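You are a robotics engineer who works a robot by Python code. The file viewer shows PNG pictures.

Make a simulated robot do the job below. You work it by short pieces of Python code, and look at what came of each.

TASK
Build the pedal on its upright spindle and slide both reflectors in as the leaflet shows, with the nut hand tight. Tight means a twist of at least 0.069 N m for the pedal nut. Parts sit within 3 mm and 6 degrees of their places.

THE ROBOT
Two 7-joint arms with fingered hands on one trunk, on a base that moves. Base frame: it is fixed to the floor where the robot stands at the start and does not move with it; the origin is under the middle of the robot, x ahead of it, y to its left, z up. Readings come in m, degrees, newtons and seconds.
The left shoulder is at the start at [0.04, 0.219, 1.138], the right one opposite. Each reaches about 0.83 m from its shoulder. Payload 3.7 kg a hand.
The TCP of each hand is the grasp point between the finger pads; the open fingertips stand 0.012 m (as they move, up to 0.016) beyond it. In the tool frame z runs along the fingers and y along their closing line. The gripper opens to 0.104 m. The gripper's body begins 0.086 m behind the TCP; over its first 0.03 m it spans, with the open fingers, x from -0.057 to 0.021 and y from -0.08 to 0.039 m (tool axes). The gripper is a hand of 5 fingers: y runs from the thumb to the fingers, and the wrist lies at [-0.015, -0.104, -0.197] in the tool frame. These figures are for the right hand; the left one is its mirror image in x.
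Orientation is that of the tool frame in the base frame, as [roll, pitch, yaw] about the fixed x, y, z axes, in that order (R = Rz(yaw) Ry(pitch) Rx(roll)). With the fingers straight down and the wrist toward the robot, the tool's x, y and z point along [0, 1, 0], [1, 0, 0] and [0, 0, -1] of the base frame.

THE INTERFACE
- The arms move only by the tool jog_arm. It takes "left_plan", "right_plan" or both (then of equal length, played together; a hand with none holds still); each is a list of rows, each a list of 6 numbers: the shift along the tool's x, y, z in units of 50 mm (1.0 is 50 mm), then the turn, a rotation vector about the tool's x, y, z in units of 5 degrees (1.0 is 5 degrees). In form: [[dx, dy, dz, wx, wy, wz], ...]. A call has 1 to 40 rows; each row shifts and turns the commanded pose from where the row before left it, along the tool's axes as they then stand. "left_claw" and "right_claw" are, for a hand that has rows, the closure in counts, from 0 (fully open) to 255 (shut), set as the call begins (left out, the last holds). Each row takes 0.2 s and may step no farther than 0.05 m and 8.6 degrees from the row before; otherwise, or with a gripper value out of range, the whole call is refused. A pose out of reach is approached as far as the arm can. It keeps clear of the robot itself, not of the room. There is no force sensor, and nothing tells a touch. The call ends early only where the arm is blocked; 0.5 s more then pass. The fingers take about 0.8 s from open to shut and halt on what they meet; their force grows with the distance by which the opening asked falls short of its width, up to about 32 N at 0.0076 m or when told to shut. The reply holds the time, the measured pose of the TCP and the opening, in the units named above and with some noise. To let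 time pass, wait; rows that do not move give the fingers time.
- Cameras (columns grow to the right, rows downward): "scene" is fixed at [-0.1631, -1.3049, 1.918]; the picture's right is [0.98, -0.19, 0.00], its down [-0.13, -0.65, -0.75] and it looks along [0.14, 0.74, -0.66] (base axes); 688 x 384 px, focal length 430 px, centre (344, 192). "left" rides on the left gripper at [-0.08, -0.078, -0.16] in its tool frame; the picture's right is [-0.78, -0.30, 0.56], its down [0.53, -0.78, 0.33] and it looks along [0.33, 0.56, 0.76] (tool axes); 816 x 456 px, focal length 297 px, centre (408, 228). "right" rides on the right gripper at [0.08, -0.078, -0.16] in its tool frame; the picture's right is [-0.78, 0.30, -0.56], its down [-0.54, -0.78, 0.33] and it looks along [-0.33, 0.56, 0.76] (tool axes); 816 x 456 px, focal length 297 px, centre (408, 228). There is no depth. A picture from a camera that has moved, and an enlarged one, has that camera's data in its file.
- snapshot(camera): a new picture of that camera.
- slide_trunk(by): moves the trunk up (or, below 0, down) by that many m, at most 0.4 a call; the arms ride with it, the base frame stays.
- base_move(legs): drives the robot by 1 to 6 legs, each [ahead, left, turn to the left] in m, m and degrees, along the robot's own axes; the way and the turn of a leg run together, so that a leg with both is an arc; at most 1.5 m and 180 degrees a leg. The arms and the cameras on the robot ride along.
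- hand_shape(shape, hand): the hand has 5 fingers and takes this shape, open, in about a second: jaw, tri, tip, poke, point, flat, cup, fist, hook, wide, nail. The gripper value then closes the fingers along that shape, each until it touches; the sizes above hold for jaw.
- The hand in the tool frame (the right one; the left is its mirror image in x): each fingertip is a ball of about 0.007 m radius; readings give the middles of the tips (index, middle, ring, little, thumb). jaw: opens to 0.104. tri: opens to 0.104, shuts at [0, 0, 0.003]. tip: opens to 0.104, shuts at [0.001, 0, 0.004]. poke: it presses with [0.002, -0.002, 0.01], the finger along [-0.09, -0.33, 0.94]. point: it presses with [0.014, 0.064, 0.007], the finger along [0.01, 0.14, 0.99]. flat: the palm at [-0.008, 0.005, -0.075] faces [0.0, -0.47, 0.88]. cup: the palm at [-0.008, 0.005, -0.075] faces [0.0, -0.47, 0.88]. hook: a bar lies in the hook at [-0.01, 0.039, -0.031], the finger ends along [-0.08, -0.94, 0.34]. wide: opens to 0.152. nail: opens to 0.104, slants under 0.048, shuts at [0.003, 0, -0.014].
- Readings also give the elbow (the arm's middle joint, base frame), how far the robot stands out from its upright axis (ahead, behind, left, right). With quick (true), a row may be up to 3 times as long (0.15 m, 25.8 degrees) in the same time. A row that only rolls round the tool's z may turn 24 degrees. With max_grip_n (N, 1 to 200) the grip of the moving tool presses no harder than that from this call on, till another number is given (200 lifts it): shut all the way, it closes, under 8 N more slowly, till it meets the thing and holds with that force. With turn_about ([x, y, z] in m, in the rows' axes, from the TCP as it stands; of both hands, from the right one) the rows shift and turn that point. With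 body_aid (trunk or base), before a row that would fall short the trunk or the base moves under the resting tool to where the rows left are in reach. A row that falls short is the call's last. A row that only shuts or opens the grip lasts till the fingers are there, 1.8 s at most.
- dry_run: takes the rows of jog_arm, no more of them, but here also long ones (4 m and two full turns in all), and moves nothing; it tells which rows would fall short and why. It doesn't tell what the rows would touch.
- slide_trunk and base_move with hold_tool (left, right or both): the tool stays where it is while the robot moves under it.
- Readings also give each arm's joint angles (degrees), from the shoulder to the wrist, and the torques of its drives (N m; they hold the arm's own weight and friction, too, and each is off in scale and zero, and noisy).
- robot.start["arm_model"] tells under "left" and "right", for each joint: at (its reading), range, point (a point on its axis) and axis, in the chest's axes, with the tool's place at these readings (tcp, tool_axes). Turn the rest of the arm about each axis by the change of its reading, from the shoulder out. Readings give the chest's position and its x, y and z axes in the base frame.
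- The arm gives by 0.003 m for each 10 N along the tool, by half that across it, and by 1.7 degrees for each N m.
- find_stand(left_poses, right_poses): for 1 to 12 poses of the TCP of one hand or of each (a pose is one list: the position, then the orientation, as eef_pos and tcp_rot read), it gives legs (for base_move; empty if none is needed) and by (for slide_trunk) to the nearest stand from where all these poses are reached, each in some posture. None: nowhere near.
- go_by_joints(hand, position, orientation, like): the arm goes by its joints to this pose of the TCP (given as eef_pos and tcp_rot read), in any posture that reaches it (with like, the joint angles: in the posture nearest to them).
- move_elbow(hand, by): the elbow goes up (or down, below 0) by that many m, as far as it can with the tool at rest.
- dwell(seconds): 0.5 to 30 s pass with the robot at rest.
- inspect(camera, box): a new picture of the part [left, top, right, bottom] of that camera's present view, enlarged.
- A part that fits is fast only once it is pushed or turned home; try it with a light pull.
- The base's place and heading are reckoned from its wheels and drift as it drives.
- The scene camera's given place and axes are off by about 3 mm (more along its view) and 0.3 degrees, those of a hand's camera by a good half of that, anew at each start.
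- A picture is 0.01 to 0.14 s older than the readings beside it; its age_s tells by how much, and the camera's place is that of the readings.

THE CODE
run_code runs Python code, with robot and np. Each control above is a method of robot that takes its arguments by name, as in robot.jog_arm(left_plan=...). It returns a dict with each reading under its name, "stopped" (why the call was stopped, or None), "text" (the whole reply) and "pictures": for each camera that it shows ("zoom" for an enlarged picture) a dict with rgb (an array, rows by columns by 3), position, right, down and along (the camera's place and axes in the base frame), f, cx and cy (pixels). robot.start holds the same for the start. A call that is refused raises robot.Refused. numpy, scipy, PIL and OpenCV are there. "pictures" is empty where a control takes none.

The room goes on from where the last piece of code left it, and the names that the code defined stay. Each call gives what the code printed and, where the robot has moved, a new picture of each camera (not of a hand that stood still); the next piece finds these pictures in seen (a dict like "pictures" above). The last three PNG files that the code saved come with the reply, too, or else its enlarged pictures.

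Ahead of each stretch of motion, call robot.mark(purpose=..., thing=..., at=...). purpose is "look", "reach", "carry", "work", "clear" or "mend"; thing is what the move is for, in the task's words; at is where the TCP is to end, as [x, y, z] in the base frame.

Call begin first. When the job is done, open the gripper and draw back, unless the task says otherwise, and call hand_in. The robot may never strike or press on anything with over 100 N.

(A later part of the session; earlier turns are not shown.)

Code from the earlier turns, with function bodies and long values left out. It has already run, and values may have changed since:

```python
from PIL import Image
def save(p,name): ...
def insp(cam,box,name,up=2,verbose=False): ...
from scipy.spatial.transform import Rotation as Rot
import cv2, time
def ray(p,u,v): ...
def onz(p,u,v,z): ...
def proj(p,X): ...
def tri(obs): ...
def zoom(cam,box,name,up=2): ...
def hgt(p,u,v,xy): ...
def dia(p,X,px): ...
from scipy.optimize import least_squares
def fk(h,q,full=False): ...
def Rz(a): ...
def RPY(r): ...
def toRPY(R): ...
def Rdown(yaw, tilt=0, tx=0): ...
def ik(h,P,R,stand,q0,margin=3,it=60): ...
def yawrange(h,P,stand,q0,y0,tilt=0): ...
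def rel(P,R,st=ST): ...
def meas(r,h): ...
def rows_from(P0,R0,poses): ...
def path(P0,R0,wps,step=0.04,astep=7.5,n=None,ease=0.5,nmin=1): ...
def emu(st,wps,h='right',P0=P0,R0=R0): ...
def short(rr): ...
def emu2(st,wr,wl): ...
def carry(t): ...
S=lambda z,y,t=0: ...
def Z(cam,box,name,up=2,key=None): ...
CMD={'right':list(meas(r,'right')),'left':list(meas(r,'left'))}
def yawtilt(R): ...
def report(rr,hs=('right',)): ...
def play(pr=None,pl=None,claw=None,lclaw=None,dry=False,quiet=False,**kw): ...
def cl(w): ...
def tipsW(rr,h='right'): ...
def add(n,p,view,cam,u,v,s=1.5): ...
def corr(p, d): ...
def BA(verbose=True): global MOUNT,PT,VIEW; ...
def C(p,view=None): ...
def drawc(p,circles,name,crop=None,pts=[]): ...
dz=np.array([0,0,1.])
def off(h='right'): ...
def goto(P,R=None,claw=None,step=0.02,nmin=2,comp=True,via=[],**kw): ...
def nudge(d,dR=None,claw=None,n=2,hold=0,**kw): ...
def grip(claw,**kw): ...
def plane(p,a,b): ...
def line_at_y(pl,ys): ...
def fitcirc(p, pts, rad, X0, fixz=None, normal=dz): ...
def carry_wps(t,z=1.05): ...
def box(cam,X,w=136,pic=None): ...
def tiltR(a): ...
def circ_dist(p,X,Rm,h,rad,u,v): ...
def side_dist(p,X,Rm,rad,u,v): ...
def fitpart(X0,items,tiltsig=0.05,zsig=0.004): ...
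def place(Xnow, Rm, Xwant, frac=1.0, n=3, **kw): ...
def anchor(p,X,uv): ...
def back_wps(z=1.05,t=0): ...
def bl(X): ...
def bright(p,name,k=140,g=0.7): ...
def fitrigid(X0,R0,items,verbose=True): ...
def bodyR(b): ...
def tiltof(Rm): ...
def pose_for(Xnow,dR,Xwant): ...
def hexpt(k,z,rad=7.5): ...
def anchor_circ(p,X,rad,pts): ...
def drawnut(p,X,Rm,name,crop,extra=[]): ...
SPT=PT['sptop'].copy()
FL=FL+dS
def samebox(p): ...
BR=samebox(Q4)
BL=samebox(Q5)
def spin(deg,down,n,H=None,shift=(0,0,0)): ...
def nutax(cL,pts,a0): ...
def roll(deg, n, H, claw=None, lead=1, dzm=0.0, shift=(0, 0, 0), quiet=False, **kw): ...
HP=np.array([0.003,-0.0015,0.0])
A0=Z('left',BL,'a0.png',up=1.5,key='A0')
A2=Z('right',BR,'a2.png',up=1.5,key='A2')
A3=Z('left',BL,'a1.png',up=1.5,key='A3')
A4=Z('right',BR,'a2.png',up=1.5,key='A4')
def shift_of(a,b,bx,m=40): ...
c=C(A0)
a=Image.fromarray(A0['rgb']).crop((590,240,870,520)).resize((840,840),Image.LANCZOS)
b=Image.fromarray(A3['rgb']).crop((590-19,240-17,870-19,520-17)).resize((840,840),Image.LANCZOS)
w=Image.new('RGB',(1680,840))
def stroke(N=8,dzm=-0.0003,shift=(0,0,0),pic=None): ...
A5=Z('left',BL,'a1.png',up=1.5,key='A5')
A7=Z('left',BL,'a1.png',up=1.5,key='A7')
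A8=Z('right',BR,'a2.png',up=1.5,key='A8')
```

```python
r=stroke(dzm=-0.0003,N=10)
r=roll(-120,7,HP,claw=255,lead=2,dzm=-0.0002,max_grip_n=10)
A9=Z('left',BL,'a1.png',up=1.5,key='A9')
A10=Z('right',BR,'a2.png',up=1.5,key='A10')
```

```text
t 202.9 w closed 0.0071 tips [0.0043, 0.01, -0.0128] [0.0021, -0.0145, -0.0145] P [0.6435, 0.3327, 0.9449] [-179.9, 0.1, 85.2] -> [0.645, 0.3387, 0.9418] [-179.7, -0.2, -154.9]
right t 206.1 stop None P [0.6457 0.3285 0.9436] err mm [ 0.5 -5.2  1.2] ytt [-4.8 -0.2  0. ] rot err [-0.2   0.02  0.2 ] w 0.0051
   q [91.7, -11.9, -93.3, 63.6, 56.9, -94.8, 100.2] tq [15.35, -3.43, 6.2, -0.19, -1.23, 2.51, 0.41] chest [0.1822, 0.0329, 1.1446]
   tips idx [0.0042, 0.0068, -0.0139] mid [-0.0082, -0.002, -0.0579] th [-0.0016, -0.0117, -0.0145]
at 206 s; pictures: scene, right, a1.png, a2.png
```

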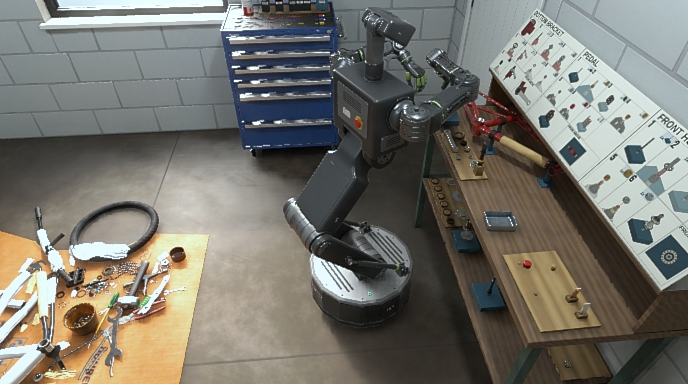

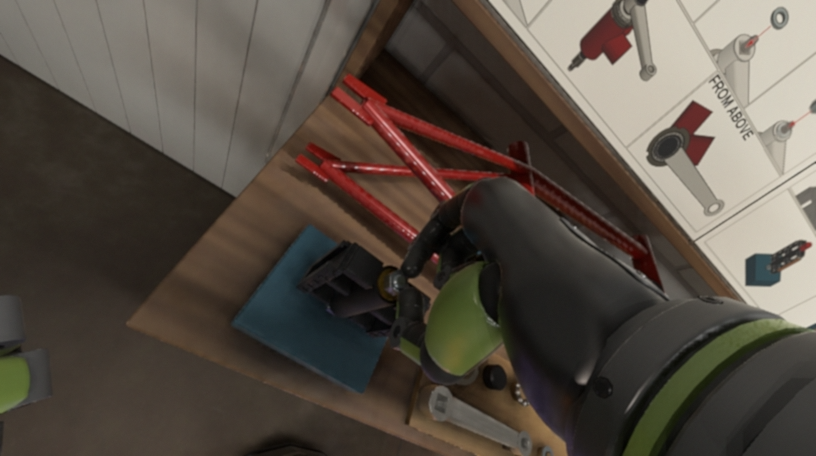

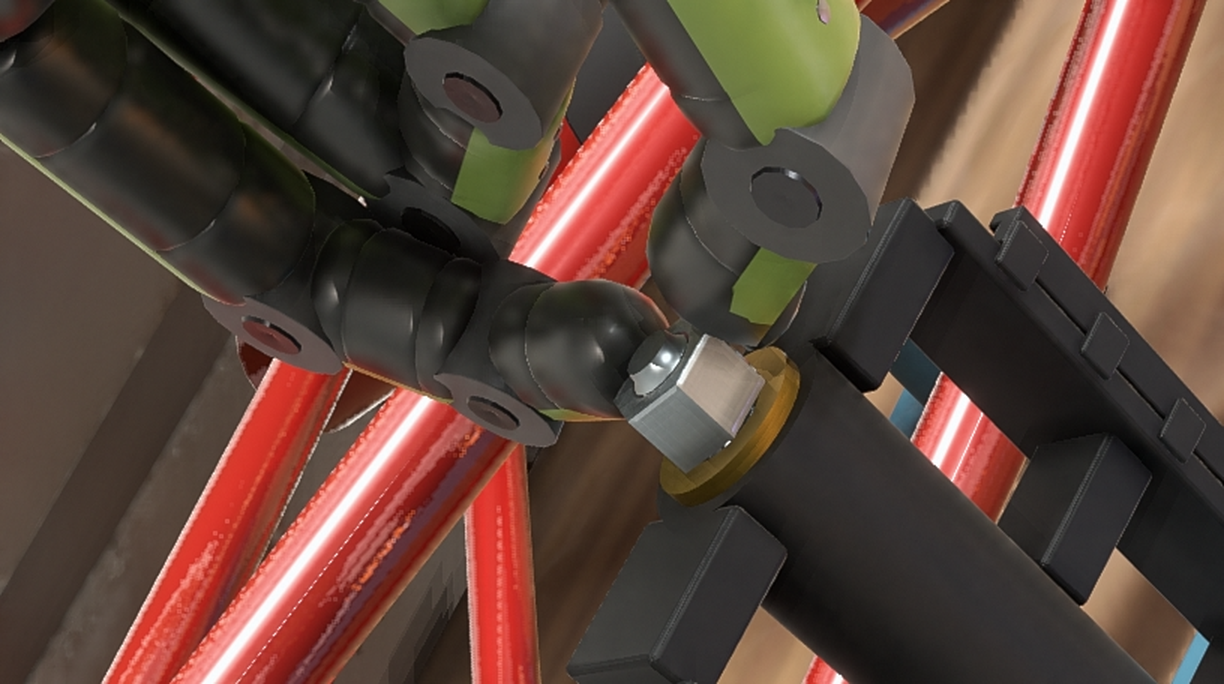

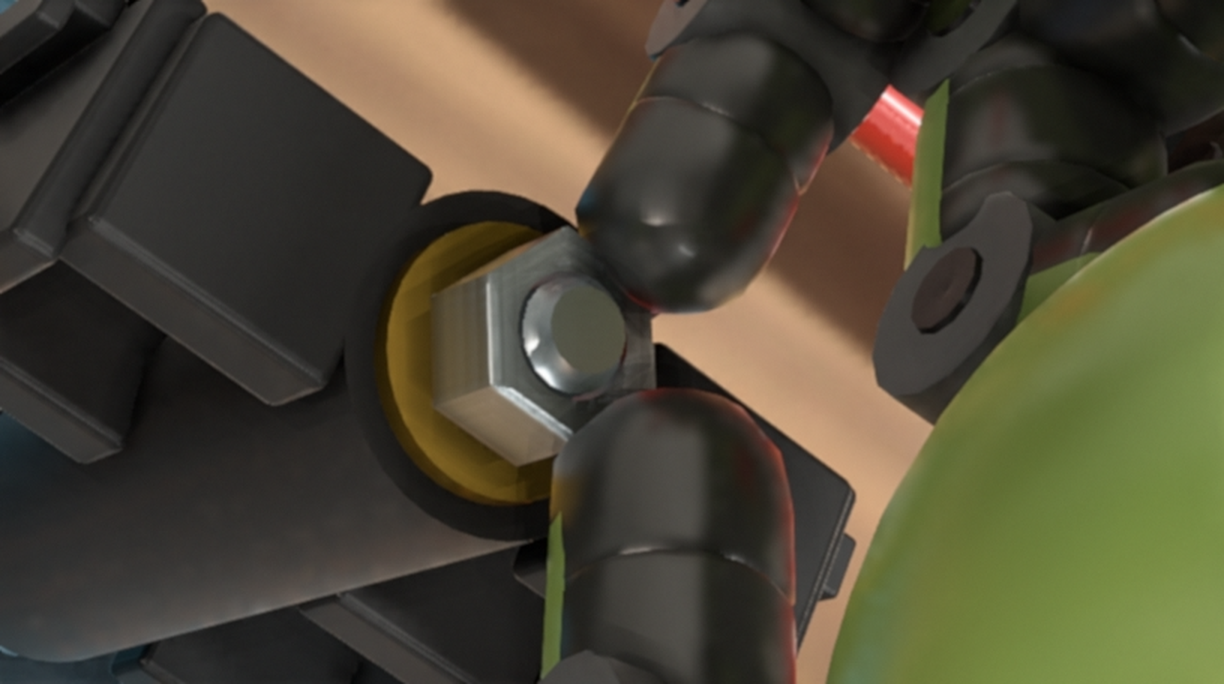

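```python
def hexfit(p,pts,z,k0=0):
    # top corners given in order; returns centre and corner bearing
    c=C(p); X=np.array([onz(c,u,v,z) for u,v in pts])[:,:2]
    best=None
    for sg in (1,-1):
        def f(x): return np.concatenate([x[:2]+0.0073*np.array([np.cos(np.radians(x[2]+sg*60*k)),np.sin(np.radians(x[2]+sg*60*k))])-X[k] for k in range(len(X))])*1000
        for a0 in range(0,360,60):
            s=least_squares(f,[*X.mean(0),a0],x_scale=[0.001,0.001,5])
            if best is None or s.cost<best.cost: best=s
    print('centre',best.x[:2],'corner bearing mod 60: %.1f'%(best.x[2]%60),np.round(best.fun,2)); return best.x
hexfit(A8,[(603,227),(538,290),(563,402),(655,440),(718,370),(692,265)],SPT[2]-0.0012)
hexfit(A10,[(568,228),(488,276),(494,388),(572,434)],SPT[2]-0.002)
hexfit(A2,[(606,235),(538,298),(556,390)],SPT[2]+0.0025)
```

```text
centre [0.6424 0.3367] corner bearing mod 60: 31.9 [ 0.15  0.03  0.32  0.1   0.03  0.33 -0.2   0.1  -0.26 -0.24 -0.04 -0.33]
centre [0.6442 0.3369] corner bearing mod 60: 20.1 [-0.1   0.22  0.16  0.01  0.31  0.2  -0.38 -0.43]
centre [0.6426 0.3363] corner bearing mod 60: 27.9 [ 0.14  0.06  0.45  0.12 -0.6  -0.18]
at 206 s; pictures: none, as the robot has not moved
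```

```python
r=roll(53,4,HP,claw=cl(0.024),lead=2)
A11=Z('left',BL,'a1.png',up=1.5,key='A11')
A12=Z('right',BR,'a2.png',up=1.5,key='A12')
```

```text
right t 208.6 stop None P [0.6487 0.3367 0.9441] err mm [1.5 0.8 1.7] ytt [48.4  0.1  0.3] rot err [-0.16  0.27  0.4 ] w 0.0246
   q [90.9, 4.1, -91.6, 78.5, 62.1, -64.5, 53.9] tq [16.67, 0.25, 6.71, -0.24, -0.5, 0.5, -0.07] chest [0.1835, 0.0371, 1.144]
   tips idx [0.002, 0.0183, -0.015] mid [-0.0081, -0.0041, -0.048] th [0.0016, -0.0194, -0.0146]
at 209 s; pictures: scene, right, a1.png, a2.png
```

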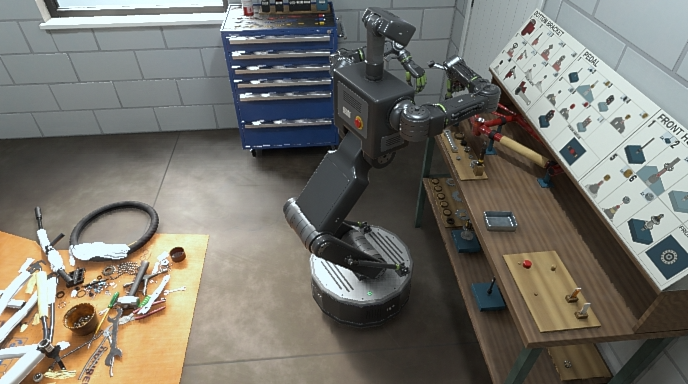

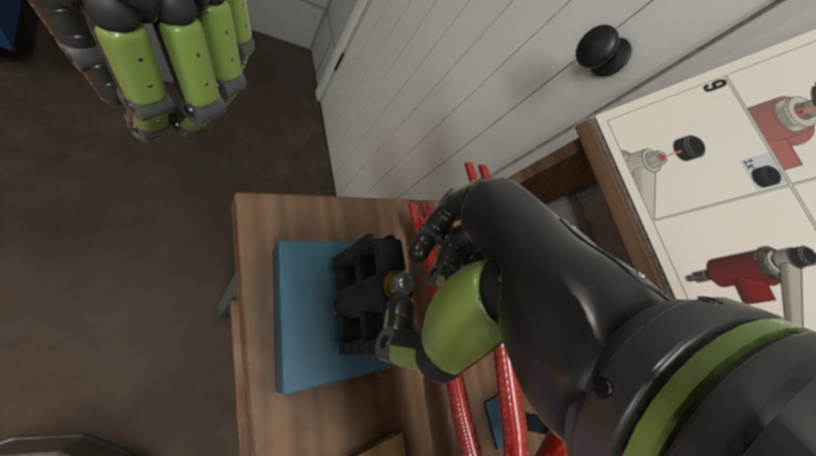

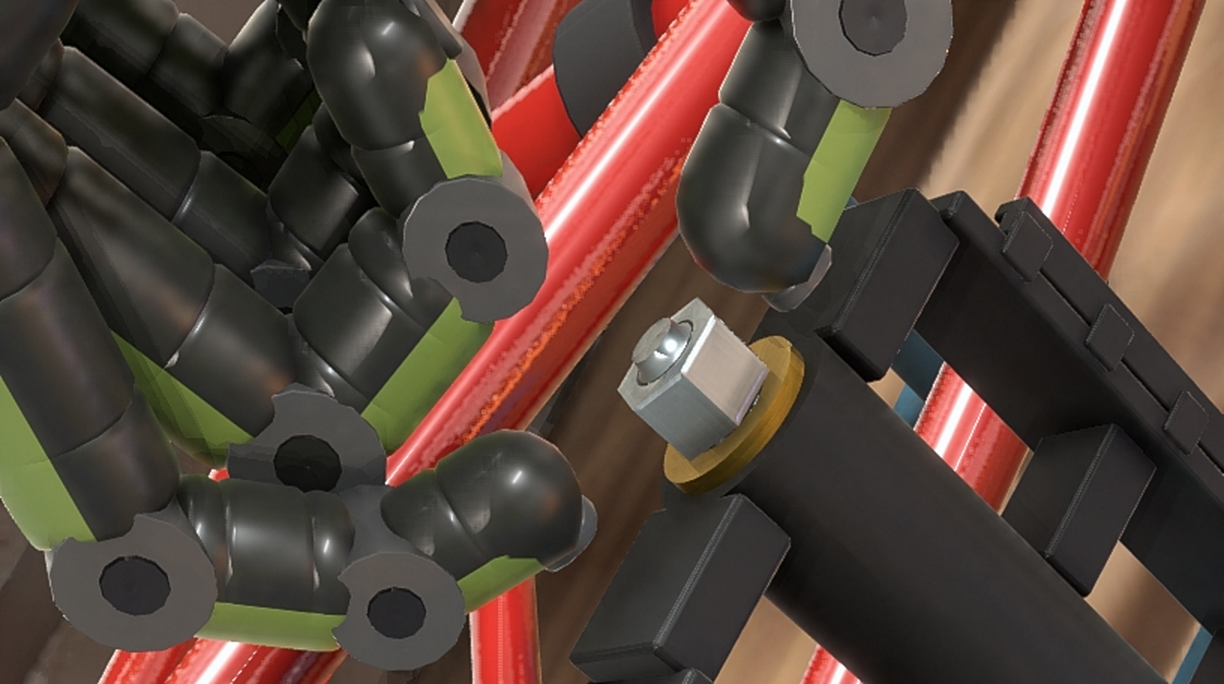

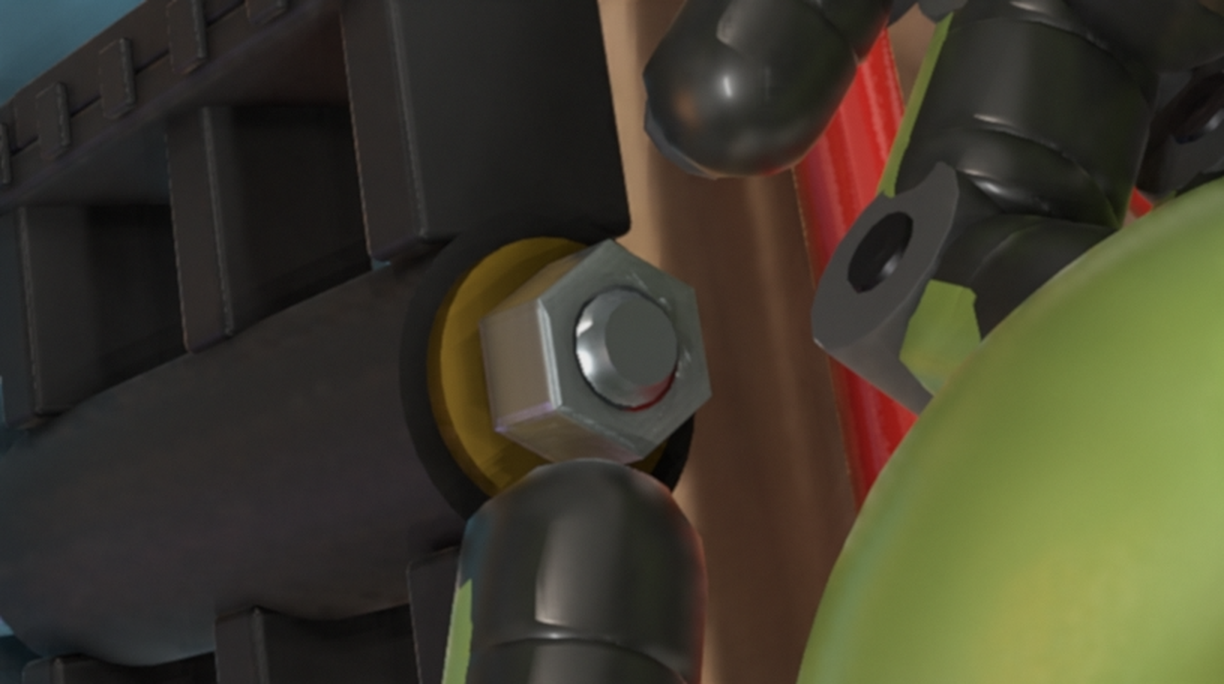

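```python
x12=hexfit(A12,[(613,240),(537,298),(553,410),(645,458),(712,398),(697,288)],SPT[2]-0.002)
rd=A12['reading']; Pm,Rm=meas(r,'right'); print(Pm, 'nut in tool',Rm.T@(np.r_[x12[:2],SPT[2]-0.002]-Pm))
cL=anchor(C(A11),SPT,(655,340))
print(proj(cL,FL))
n=np.array([np.cos(np.radians(48+90)),np.sin(np.radians(48+90)),0])
for nm,uv in dict(thnail=(768,300),thnail_low=(790,310),idxnail=(596,515),idxlow=(560,570),thball=(745,225),idxball=(518,497)).items():
    o,d=ray(cL,*uv); t=np.dot(SPT-o,n)/np.dot(d,n); X=o+t*d; print(nm,np.round((X-FL)*1000,1),'along y',round(np.dot(X-FL,Rm[:,1])*1000,1))
```

```text
centre [0.6413 0.3366] corner bearing mod 60: 19.5 [-0.17 -0.16  0.37 -0.15  0.37  0.07 -0.1   0.19 -0.11  0.2  -0.36 -0.15]
[0.6487 0.3367 0.9441] nut in tool [ 0.0055 -0.0051 -0.0102]
anchor shift mm [-0.29 -0.31 -0.12]
[726.9662 405.374 ]
thnail [-7.3 -8.3  4. ] along y -11.1
thnail_low [-7.9 -9.   1.6] along y -11.9
idxnail [12.3 13.5  2.6] along y 18.3
idxlow [17.1 18.8  1.6] along y 25.4
thball [ -9.9 -11.1  10.7] along y -15.0
idxball [15.  16.5  9.9] along y 22.2
at 209 s; pictures: none, as the robot has not moved
```

```python
def toolpose_from_pic(p):
    # tool pose implied by the (uncorrected) camera data
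    Rc=np.array([p['right'],p['down'],p['along']]).T
    Rt=np.array([[-0.78,0.30,-0.56],[-0.54,-0.78,0.33],[-0.33,0.56,0.76]]).T
    U,_,Vt=np.linalg.svd(Rt); Rt=U@Vt
    R=Rc@Rt.T; return np.array(p['position'])-R@np.array([0.08,-0.078,-0.16]),R
for nm,p,pts,z in (('A12',A12,[(613,240),(537,298),(553,410),(645,458),(712,398),(697,288)],SPT[2]-0.002),('A8',A8,[(603,227),(538,290),(563,402),(655,440),(718,370),(692,265)],SPT[2]-0.0012),('A2',A2,[(606,235),(538,298),(556,390)],SPT[2]+0.0025),('A4',A4,[(613,208),(548,273),(572,382),(662,422),(724,352),(700,246)],SPT[2]+0.0025)):
    x=hexfit(p,pts,z); P_,R_=toolpose_from_pic(p); print(nm,'P',P_,'nut in tool',np.round(R_.T@(np.r_[x[:2],z]-P_)*1000,1))
print(CMD['right'])
```

```text
centre [0.6413 0.3366] corner bearing mod 60: 19.5 [-0.17 -0.16  0.37 -0.15  0.37  0.07 -0.1   0.19 -0.11  0.2  -0.36 -0.15]
A12 P [0.646  0.3358 0.9429] nut in tool [  4.   -2.6 -11.4]
centre [0.6424 0.3367] corner bearing mod 60: 31.9 [ 0.15  0.03  0.32  0.1   0.03  0.33 -0.2   0.1  -0.26 -0.24 -0.04 -0.33]
A8 P [0.6454 0.3393 0.9444] nut in tool [  3.9  -1.1 -10.6]
centre [0.6426 0.3363] corner bearing mod 60: 27.9 [ 0.14  0.06  0.45  0.12 -0.6  -0.18]
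A2 P [0.6442 0.3316 0.9475] nut in tool [  4.5  -2.  -11.3]
centre [0.6429 0.3359] corner bearing mod 60: 31.8 [ 0.07 -0.05  0.09  0.1   0.02  0.2  -0.13  0.16 -0.09 -0.09  0.05 -0.31]
A4 P [0.647  0.3383 0.9463] nut in tool [  4.8  -0.5 -12.5]
[array([0.6472, 0.3359, 0.9424]), array([[-0.7431,  0.6691,  0.    ],
       [ 0.6691,  0.7431,  0.    ],
       [ 0.    ,  0.    , -1.    ]])]
at 209 s; pictures: none, as the robot has not moved
```

```python
R_=CMD['right'][1]
r=roll(-28,4,HP,claw=255,lead=3,dzm=-0.001,shift=R_@np.array([0.0008,-0.0005,0]),max_grip_n=22)
A13=Z('left',BL,'a1.png',up=1.5,key='A13')
A14=Z('right',BR,'a2.png',up=1.5,key='A14')
```

```text
right t 211.2 stop None P [0.646  0.3338 0.9435] err mm [ 0.5 -0.9  2.1] ytt [20.6  0.   0.2] rot err [-0.07  0.19  0.6 ] w 0.0055
   q [91.4, -3.1, -92.2, 75.1, 55.5, -81.5, 81.8] tq [14.11, -0.13, 4.49, -0.05, -0.14, -0.15, 0.09] chest [0.1831, 0.0372, 1.144]
   tips idx [0.0036, 0.0099, -0.0128] mid [-0.0083, -0.002, -0.0591] th [-0.0005, -0.0146, -0.0148]
at 211 s; pictures: scene, right, a1.png, a2.png
```

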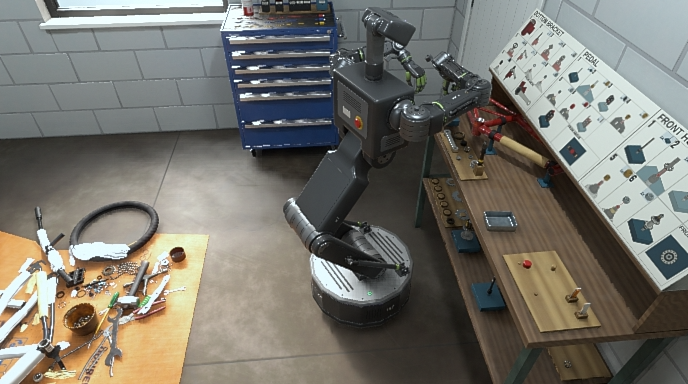

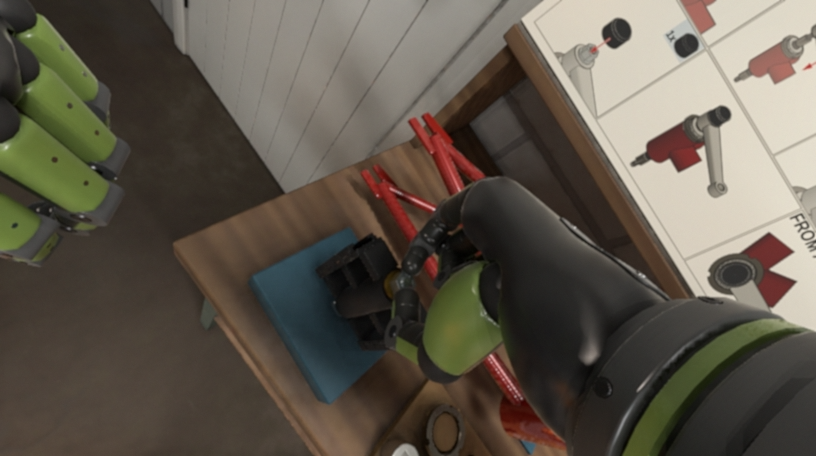

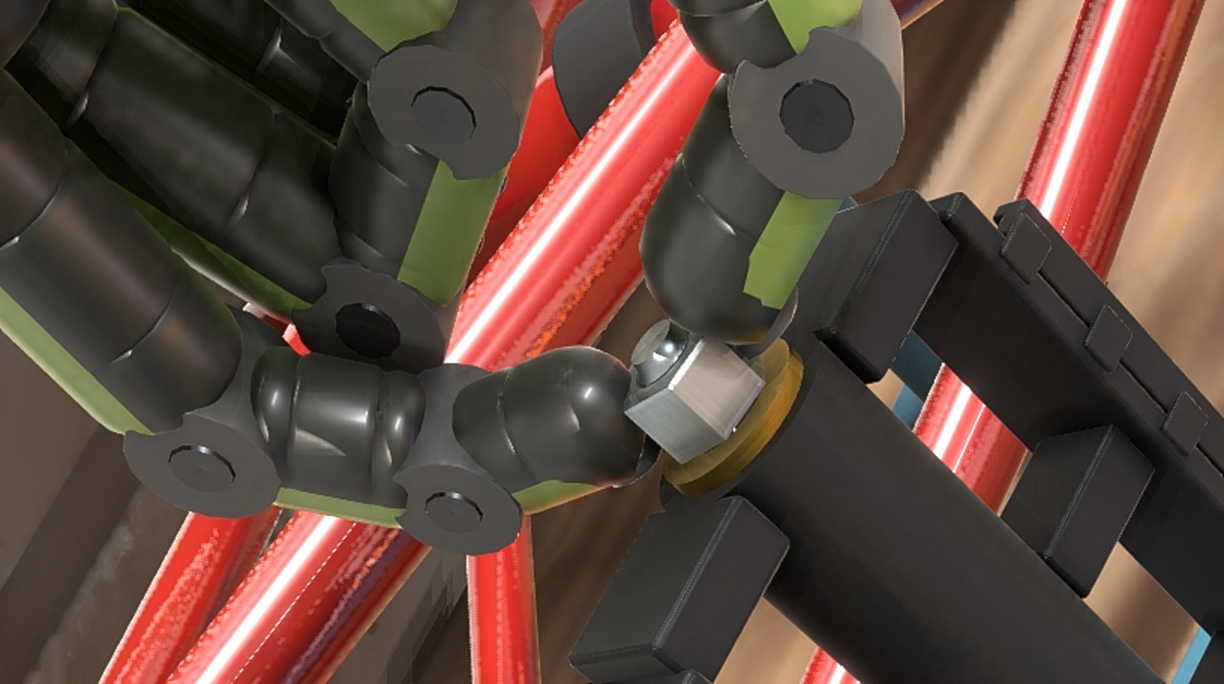

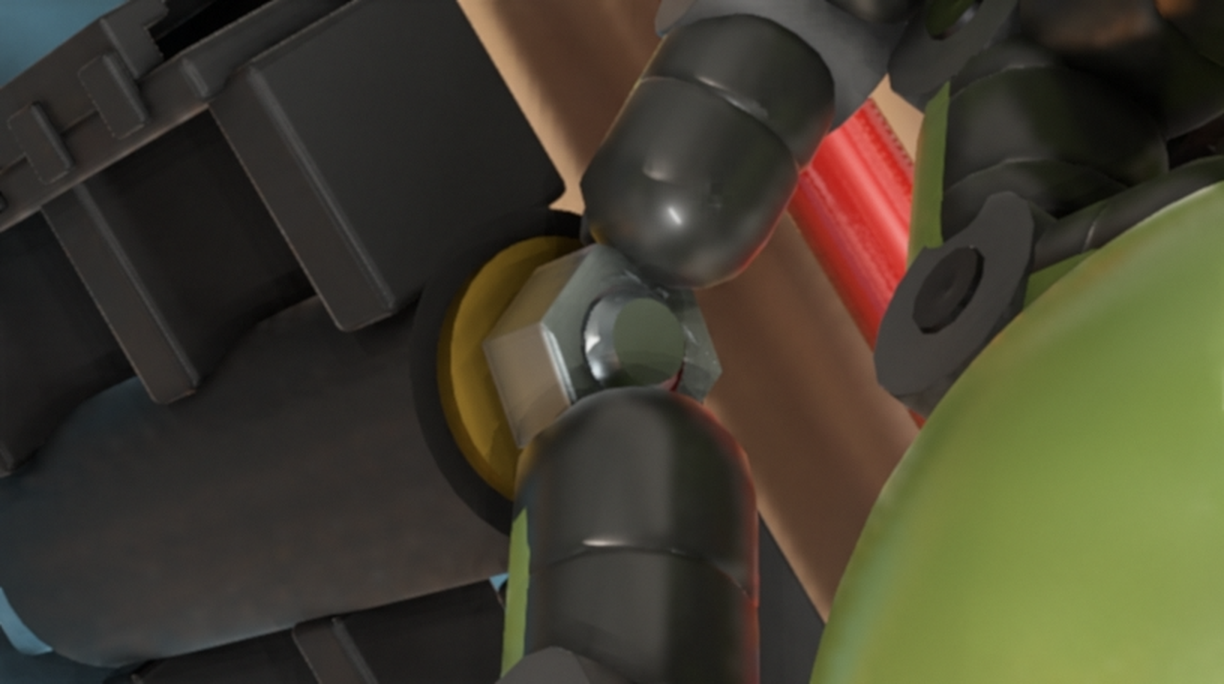

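```python
x14=hexfit(A14,[(596,246),(540,322),(575,402)],SPT[2]-0.002)
x14=hexfit(A14,[(692,288),(596,246),(540,322)][::-1]+[(721,372)],SPT[2]-0.002)
def cmp2(a,b,cr,name,k=3,d=(0,0)):
    w_,h_=(cr[2]-cr[0])*k,(cr[3]-cr[1])*k
    ia=Image.fromarray(a['rgb']).crop(cr).resize((w_,h_),Image.LANCZOS); ib=Image.fromarray(b['rgb']).crop((cr[0]+d[0],cr[1]+d[1],cr[2]+d[0],cr[3]+d[1])).resize((w_,h_),Image.LANCZOS)
    w=Image.new('RGB',(2*w_,h_)); w.paste(ia,(0,0)); w.paste(ib,(w_,0)); w.save(name)
cmp2(A11,A13,(580,270,830,520),'cmp.png')
print(shift_of(A11,A13,(830,230,960,400)))
```

```text
centre [0.6421 0.3368] corner bearing mod 60: 4.9 [ 0.35  0.4   0.42  0.37 -0.77 -0.77]
centre [0.6417 0.3361] corner bearing mod 60: 3.5 [ 0.16 -0.21  0.1  -0.35  0.18  0.78 -0.45 -0.22]
(array([-0.9853,  1.2499], dtype=float32), 0.9743427634239197)
at 211 s; pictures: cmp.png
```

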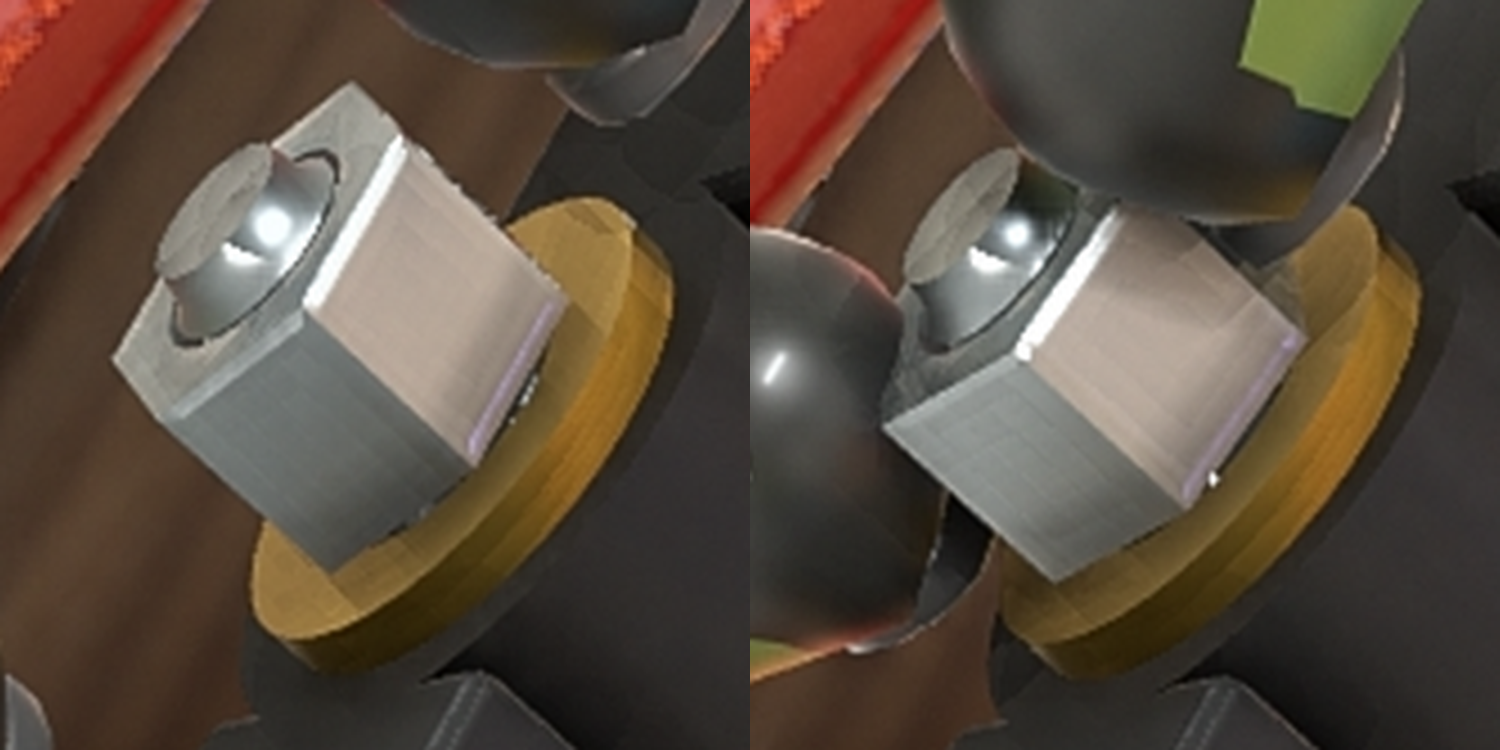

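```python
r=roll(-24,4,HP,lead=0)
A15=Z('left',BL,'a1.png',up=1.5,key='A15')
A16=Z('right',BR,'a2.png',up=1.5,key='A16')
cmp2(A13,A15,(580,270,830,520),'cmp.png')
```

```text
right t 212.3 stop None P [0.6439 0.3321 0.9444] err mm [-0.4 -1.8  3. ] ytt [-3.8  0.1  0.2] rot err [0.11 0.19 0.2 ] w 0.0056
   q [92.3, -11.7, -92.8, 64.2, 57.2, -94.6, 99.6] tq [14.61, -1.07, 5.34, -0.4, -0.93, 1.0, 0.24] chest [0.1825, 0.0354, 1.1389]
   tips idx [0.003, 0.0102, -0.0131] mid [-0.0083, -0.002, -0.0591] th [-0.0007, -0.0148, -0.0151]
at 212 s; pictures: scene, right, a1.png, a2.png, cmp.png
```

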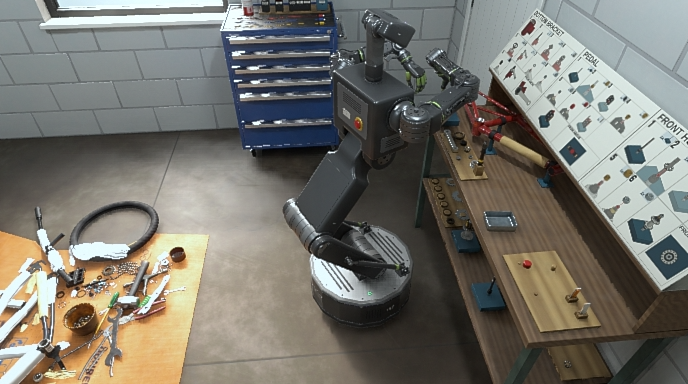

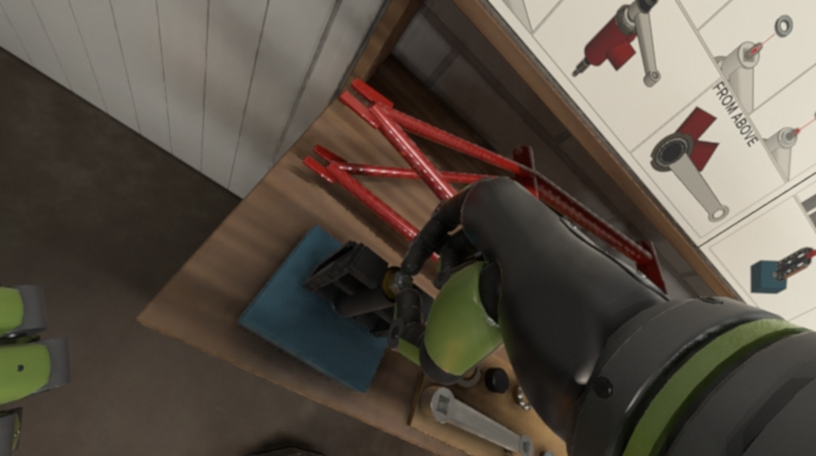

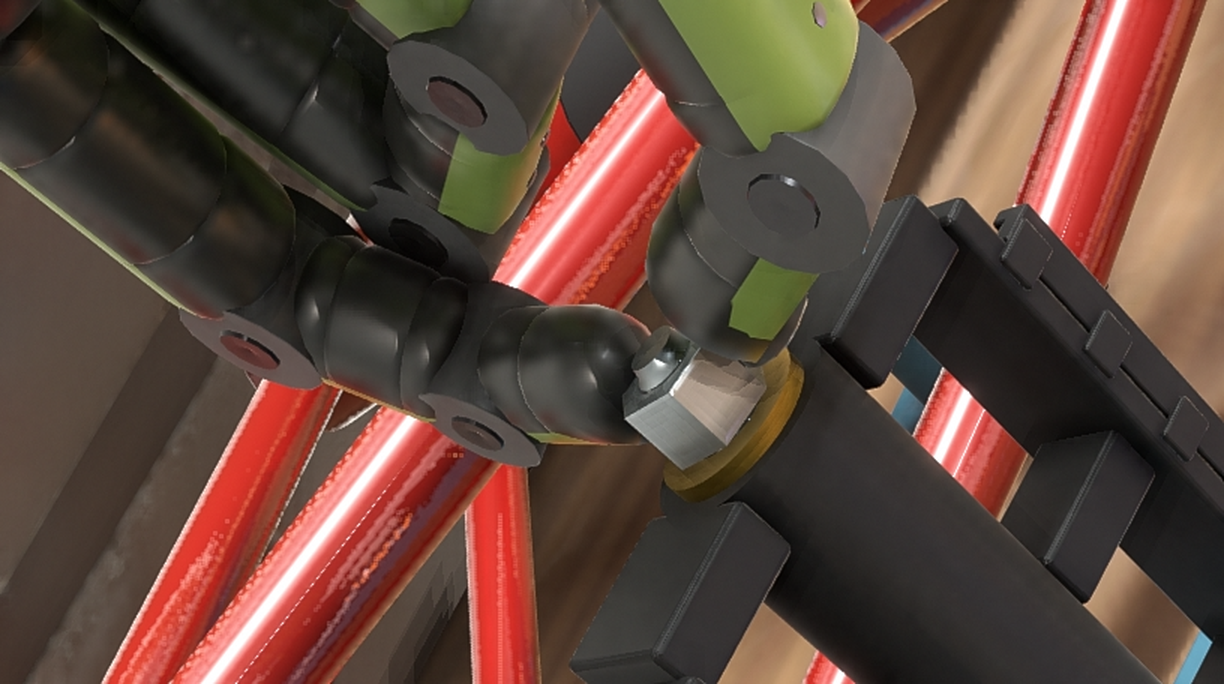

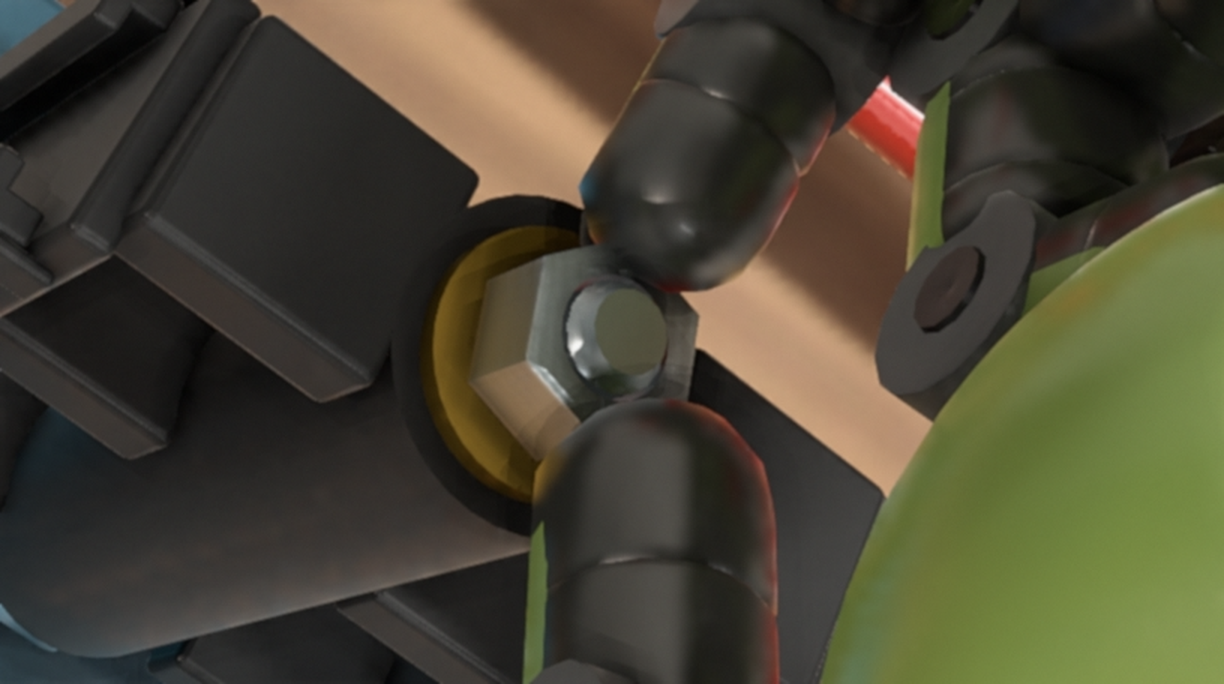

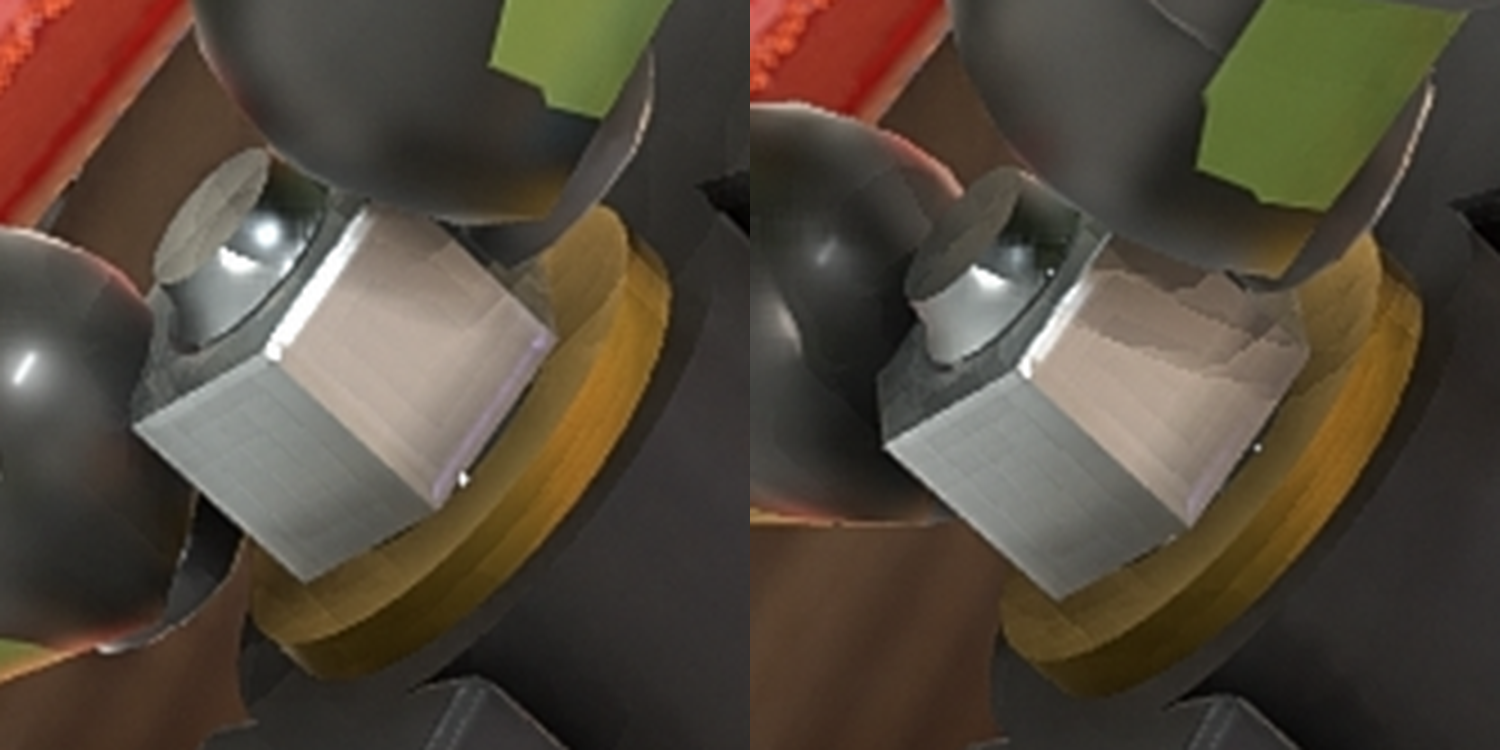

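```python
print(A16['reading'].keys())
am=robot.start['arm_model']['right']; print(am)
def avg(n=12):
    T=[];Q=[];F=[];W=[]
    for i in range(n):
        rr=robot.dry_run(right_plan=[[0,0,0,0,0,0]])
        if 'right_joint torques' not in rr: print(rr.keys()); return None
        T.append(rr['right_joint torques']); Q.append(rr['right_joint angles']); F.append(rr['right_fingertips']); W.append(rr['right_gripper_width'])
    return np.array(T),np.array(Q),np.array(F),np.array(W)
v=avg(2); print(v)
```

```text
dict_keys(['stopped', '6.00 times; it has an f, cx and cy of its own'])
{'at': [81.1, 79.59, -19.84, 120.35, -83.84, 115.04, -142.66], 'range': [[-66.0, 170.0], [-23.0, 147.0], [-147.0, 147.0], [2.0, 144.0], [-164.0, 164.0], [-115.0, 115.0], [-172.0, 172.0]], 'point': [[0.0382, -0.1486, 0.0009], [0.0382, -0.2171, 0.001], [0.0552, -0.3107, -0.0014], [0.1043, -0.5278, 0.0104], [0.1421, -0.4925, 0.0911], [0.2055, -0.3828, 0.2446], [0.2387, -0.3828, 0.2007]], 'axis': [[0.0, -1.0, 0.0018], [-0.1531, -0.0018, -0.9882], [0.1785, -0.9836, -0.0259], [-0.8623, -0.1691, 0.4773], [0.3187, 0.5513, 0.771], [-0.4838, 0.7941, -0.3678], [0.6036, -0.0016, -0.7973]], 'slides': [False, False, False, False, False, False, False], 'tcp': [0.3104, -0.3682, 0.0475], 'tool_axes': [[-0.0003, 1.0, -0.0022], [1.0, 0.0003, 0.0022], [0.0022, -0.0022, -1.0]]}
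dict_keys(['stopped', 'text', 'every row is in reach', 'right fingertips at the last pose, as now bent (base frame)', 'pictures'])
None
at 212 s; pictures: scene
```

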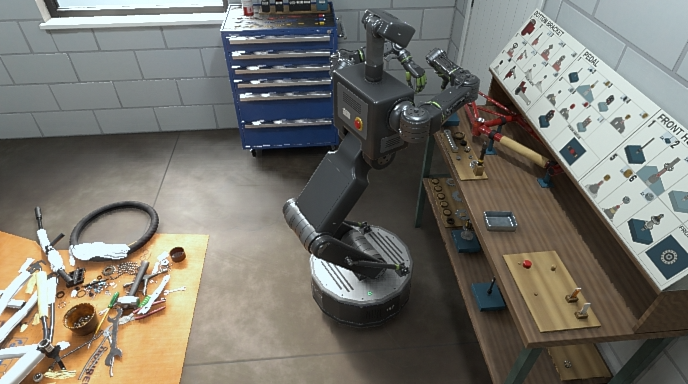

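```python
def fk(q,rr):
    pts=[np.array(p) for p in am['point']]; ax=[np.array(a)/np.linalg.norm(a) for a in am['axis']]; tcp=np.array(am['tcp']); Rt=np.array(am['tool_axes']).T
    for i in range(7):
        Ri=Rot.from_rotvec(ax[i]*np.radians(q[i]-am['at'][i])).as_matrix()
        for j in range(i+1,7): pts[j]=pts[i]+Ri@(pts[j]-pts[i]); ax[j]=Ri@ax[j]
        tcp=pts[i]+Ri@(tcp-pts[i]); Rt=Ri@Rt
    Rc=np.array(rr['chest axes']).T; pc=np.array(rr['chest position'])
    return [pc+Rc@p for p in pts],[Rc@a for a in ax],pc+Rc@tcp,Rc@Rt
T=[]
for i in range(4):
    rr=robot.dwell(seconds=0.5); T.append(rr['right_joint torques'])
T=np.array(T); print(T, T.std(0))
pts,ax,tcp,Rt=fk(rr['right_joint angles'],rr); print(tcp)
Xn=tcp+Rt@np.array([0.004,-0.002,-0.008])
J=np.array([np.r_[np.cross(a,Xn-p),a] for p,a in zip(pts,ax)])
print(np.round(J,3))
t0=np.array([15.53,1.41,4.9,-1.41,-1.38,0.3,0.07])
Wt=np.array([1/0.6,1/0.6,1/0.4,1/0.3,1/0.15,1/0.1,1/0.03])
for nm,t in (('slip',[15.35,-3.43,6.2,-0.19,-1.23,2.51,0.41]),('firm',T.mean(0))):
    d=np.array(t)-t0; A=J[:,[0,1,2,5]]
    x,*_=np.linalg.lstsq(A*Wt[:,None],d*Wt,rcond=None); print(nm,'F,Mz',np.round(x,3),'res',np.round(d-A@x,2),'sd',np.round(np.sqrt(np.diag(np.linalg.inv((A*Wt[:,None]).T@(A*Wt[:,None])))),3))
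```

```text
[[14.96 -1.33  5.34 -0.27 -0.9   1.22  0.21]
 [14.96 -0.98  5.46 -0.05 -0.9   1.39  0.24]
 [14.94 -1.19  5.47 -0.13 -0.91  1.42  0.24]
 [14.84 -1.04  5.52  0.08 -0.93  1.51  0.28]] [0.0497 0.1361 0.0661 0.127  0.0122 0.105  0.0249]
[0.6417 0.333  0.9448]
[[ 0.175  0.068  0.498  0.356 -0.935  0.003]
 [ 0.489 -0.339  0.015  0.039  0.012 -0.999]
 [-0.12   0.172  0.228  0.842  0.537  0.039]
 [-0.31   0.076 -0.023 -0.066  0.031  0.997]
 [-0.188 -0.026 -0.104 -0.115  0.993 -0.038]
 [-0.029  0.212 -0.003  0.797  0.115  0.592]
 [ 0.017  0.031  0.011  0.6   -0.042 -0.799]]
slip F,Mz [-1.549 10.46  -1.621 -0.075] res [ 0.19 -0.59 -0.31 -0.02 -0.04 -0.01  0.  ] sd [0.656 0.446 0.96  0.041]
firm F,Mz [-2.434  4.985 -1.492 -0.093] res [ 0.22  0.26 -0.26  0.24 -0.02  0.01  0.  ] sd [0.656 0.446 0.96  0.041]
at 214 s; pictures: scene
```

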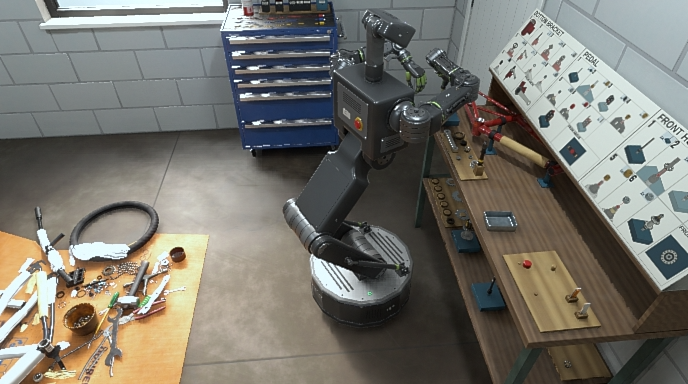

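```python
r=roll(40,3,HP,claw=cl(0.022),lead=2)
A17=Z('left',BL,'a1.png',up=1.5,key='A17')
A18=Z('right',BR,'a2.png',up=1.5,key='A18')
```

```text
right t 216.7 stop None P [0.6469 0.3348 0.9428] err mm [ 0.9 -0.6  1.4] ytt [36.3 -0.1  0.2] rot err [-0.2  0.1  0.3] w 0.023
   q [92.5, 1.3, -93.0, 78.0, 59.2, -71.2, 67.6] tq [16.15, 0.06, 6.62, -0.36, -0.58, 0.4, -0.07] chest [0.1819, 0.0365, 1.1393]
   tips idx [0.0033, 0.0192, -0.0151] mid [-0.0089, -0.0036, -0.0469] th [0.0019, -0.0186, -0.0148]
at 217 s; pictures: scene, right, a1.png, a2.png
```

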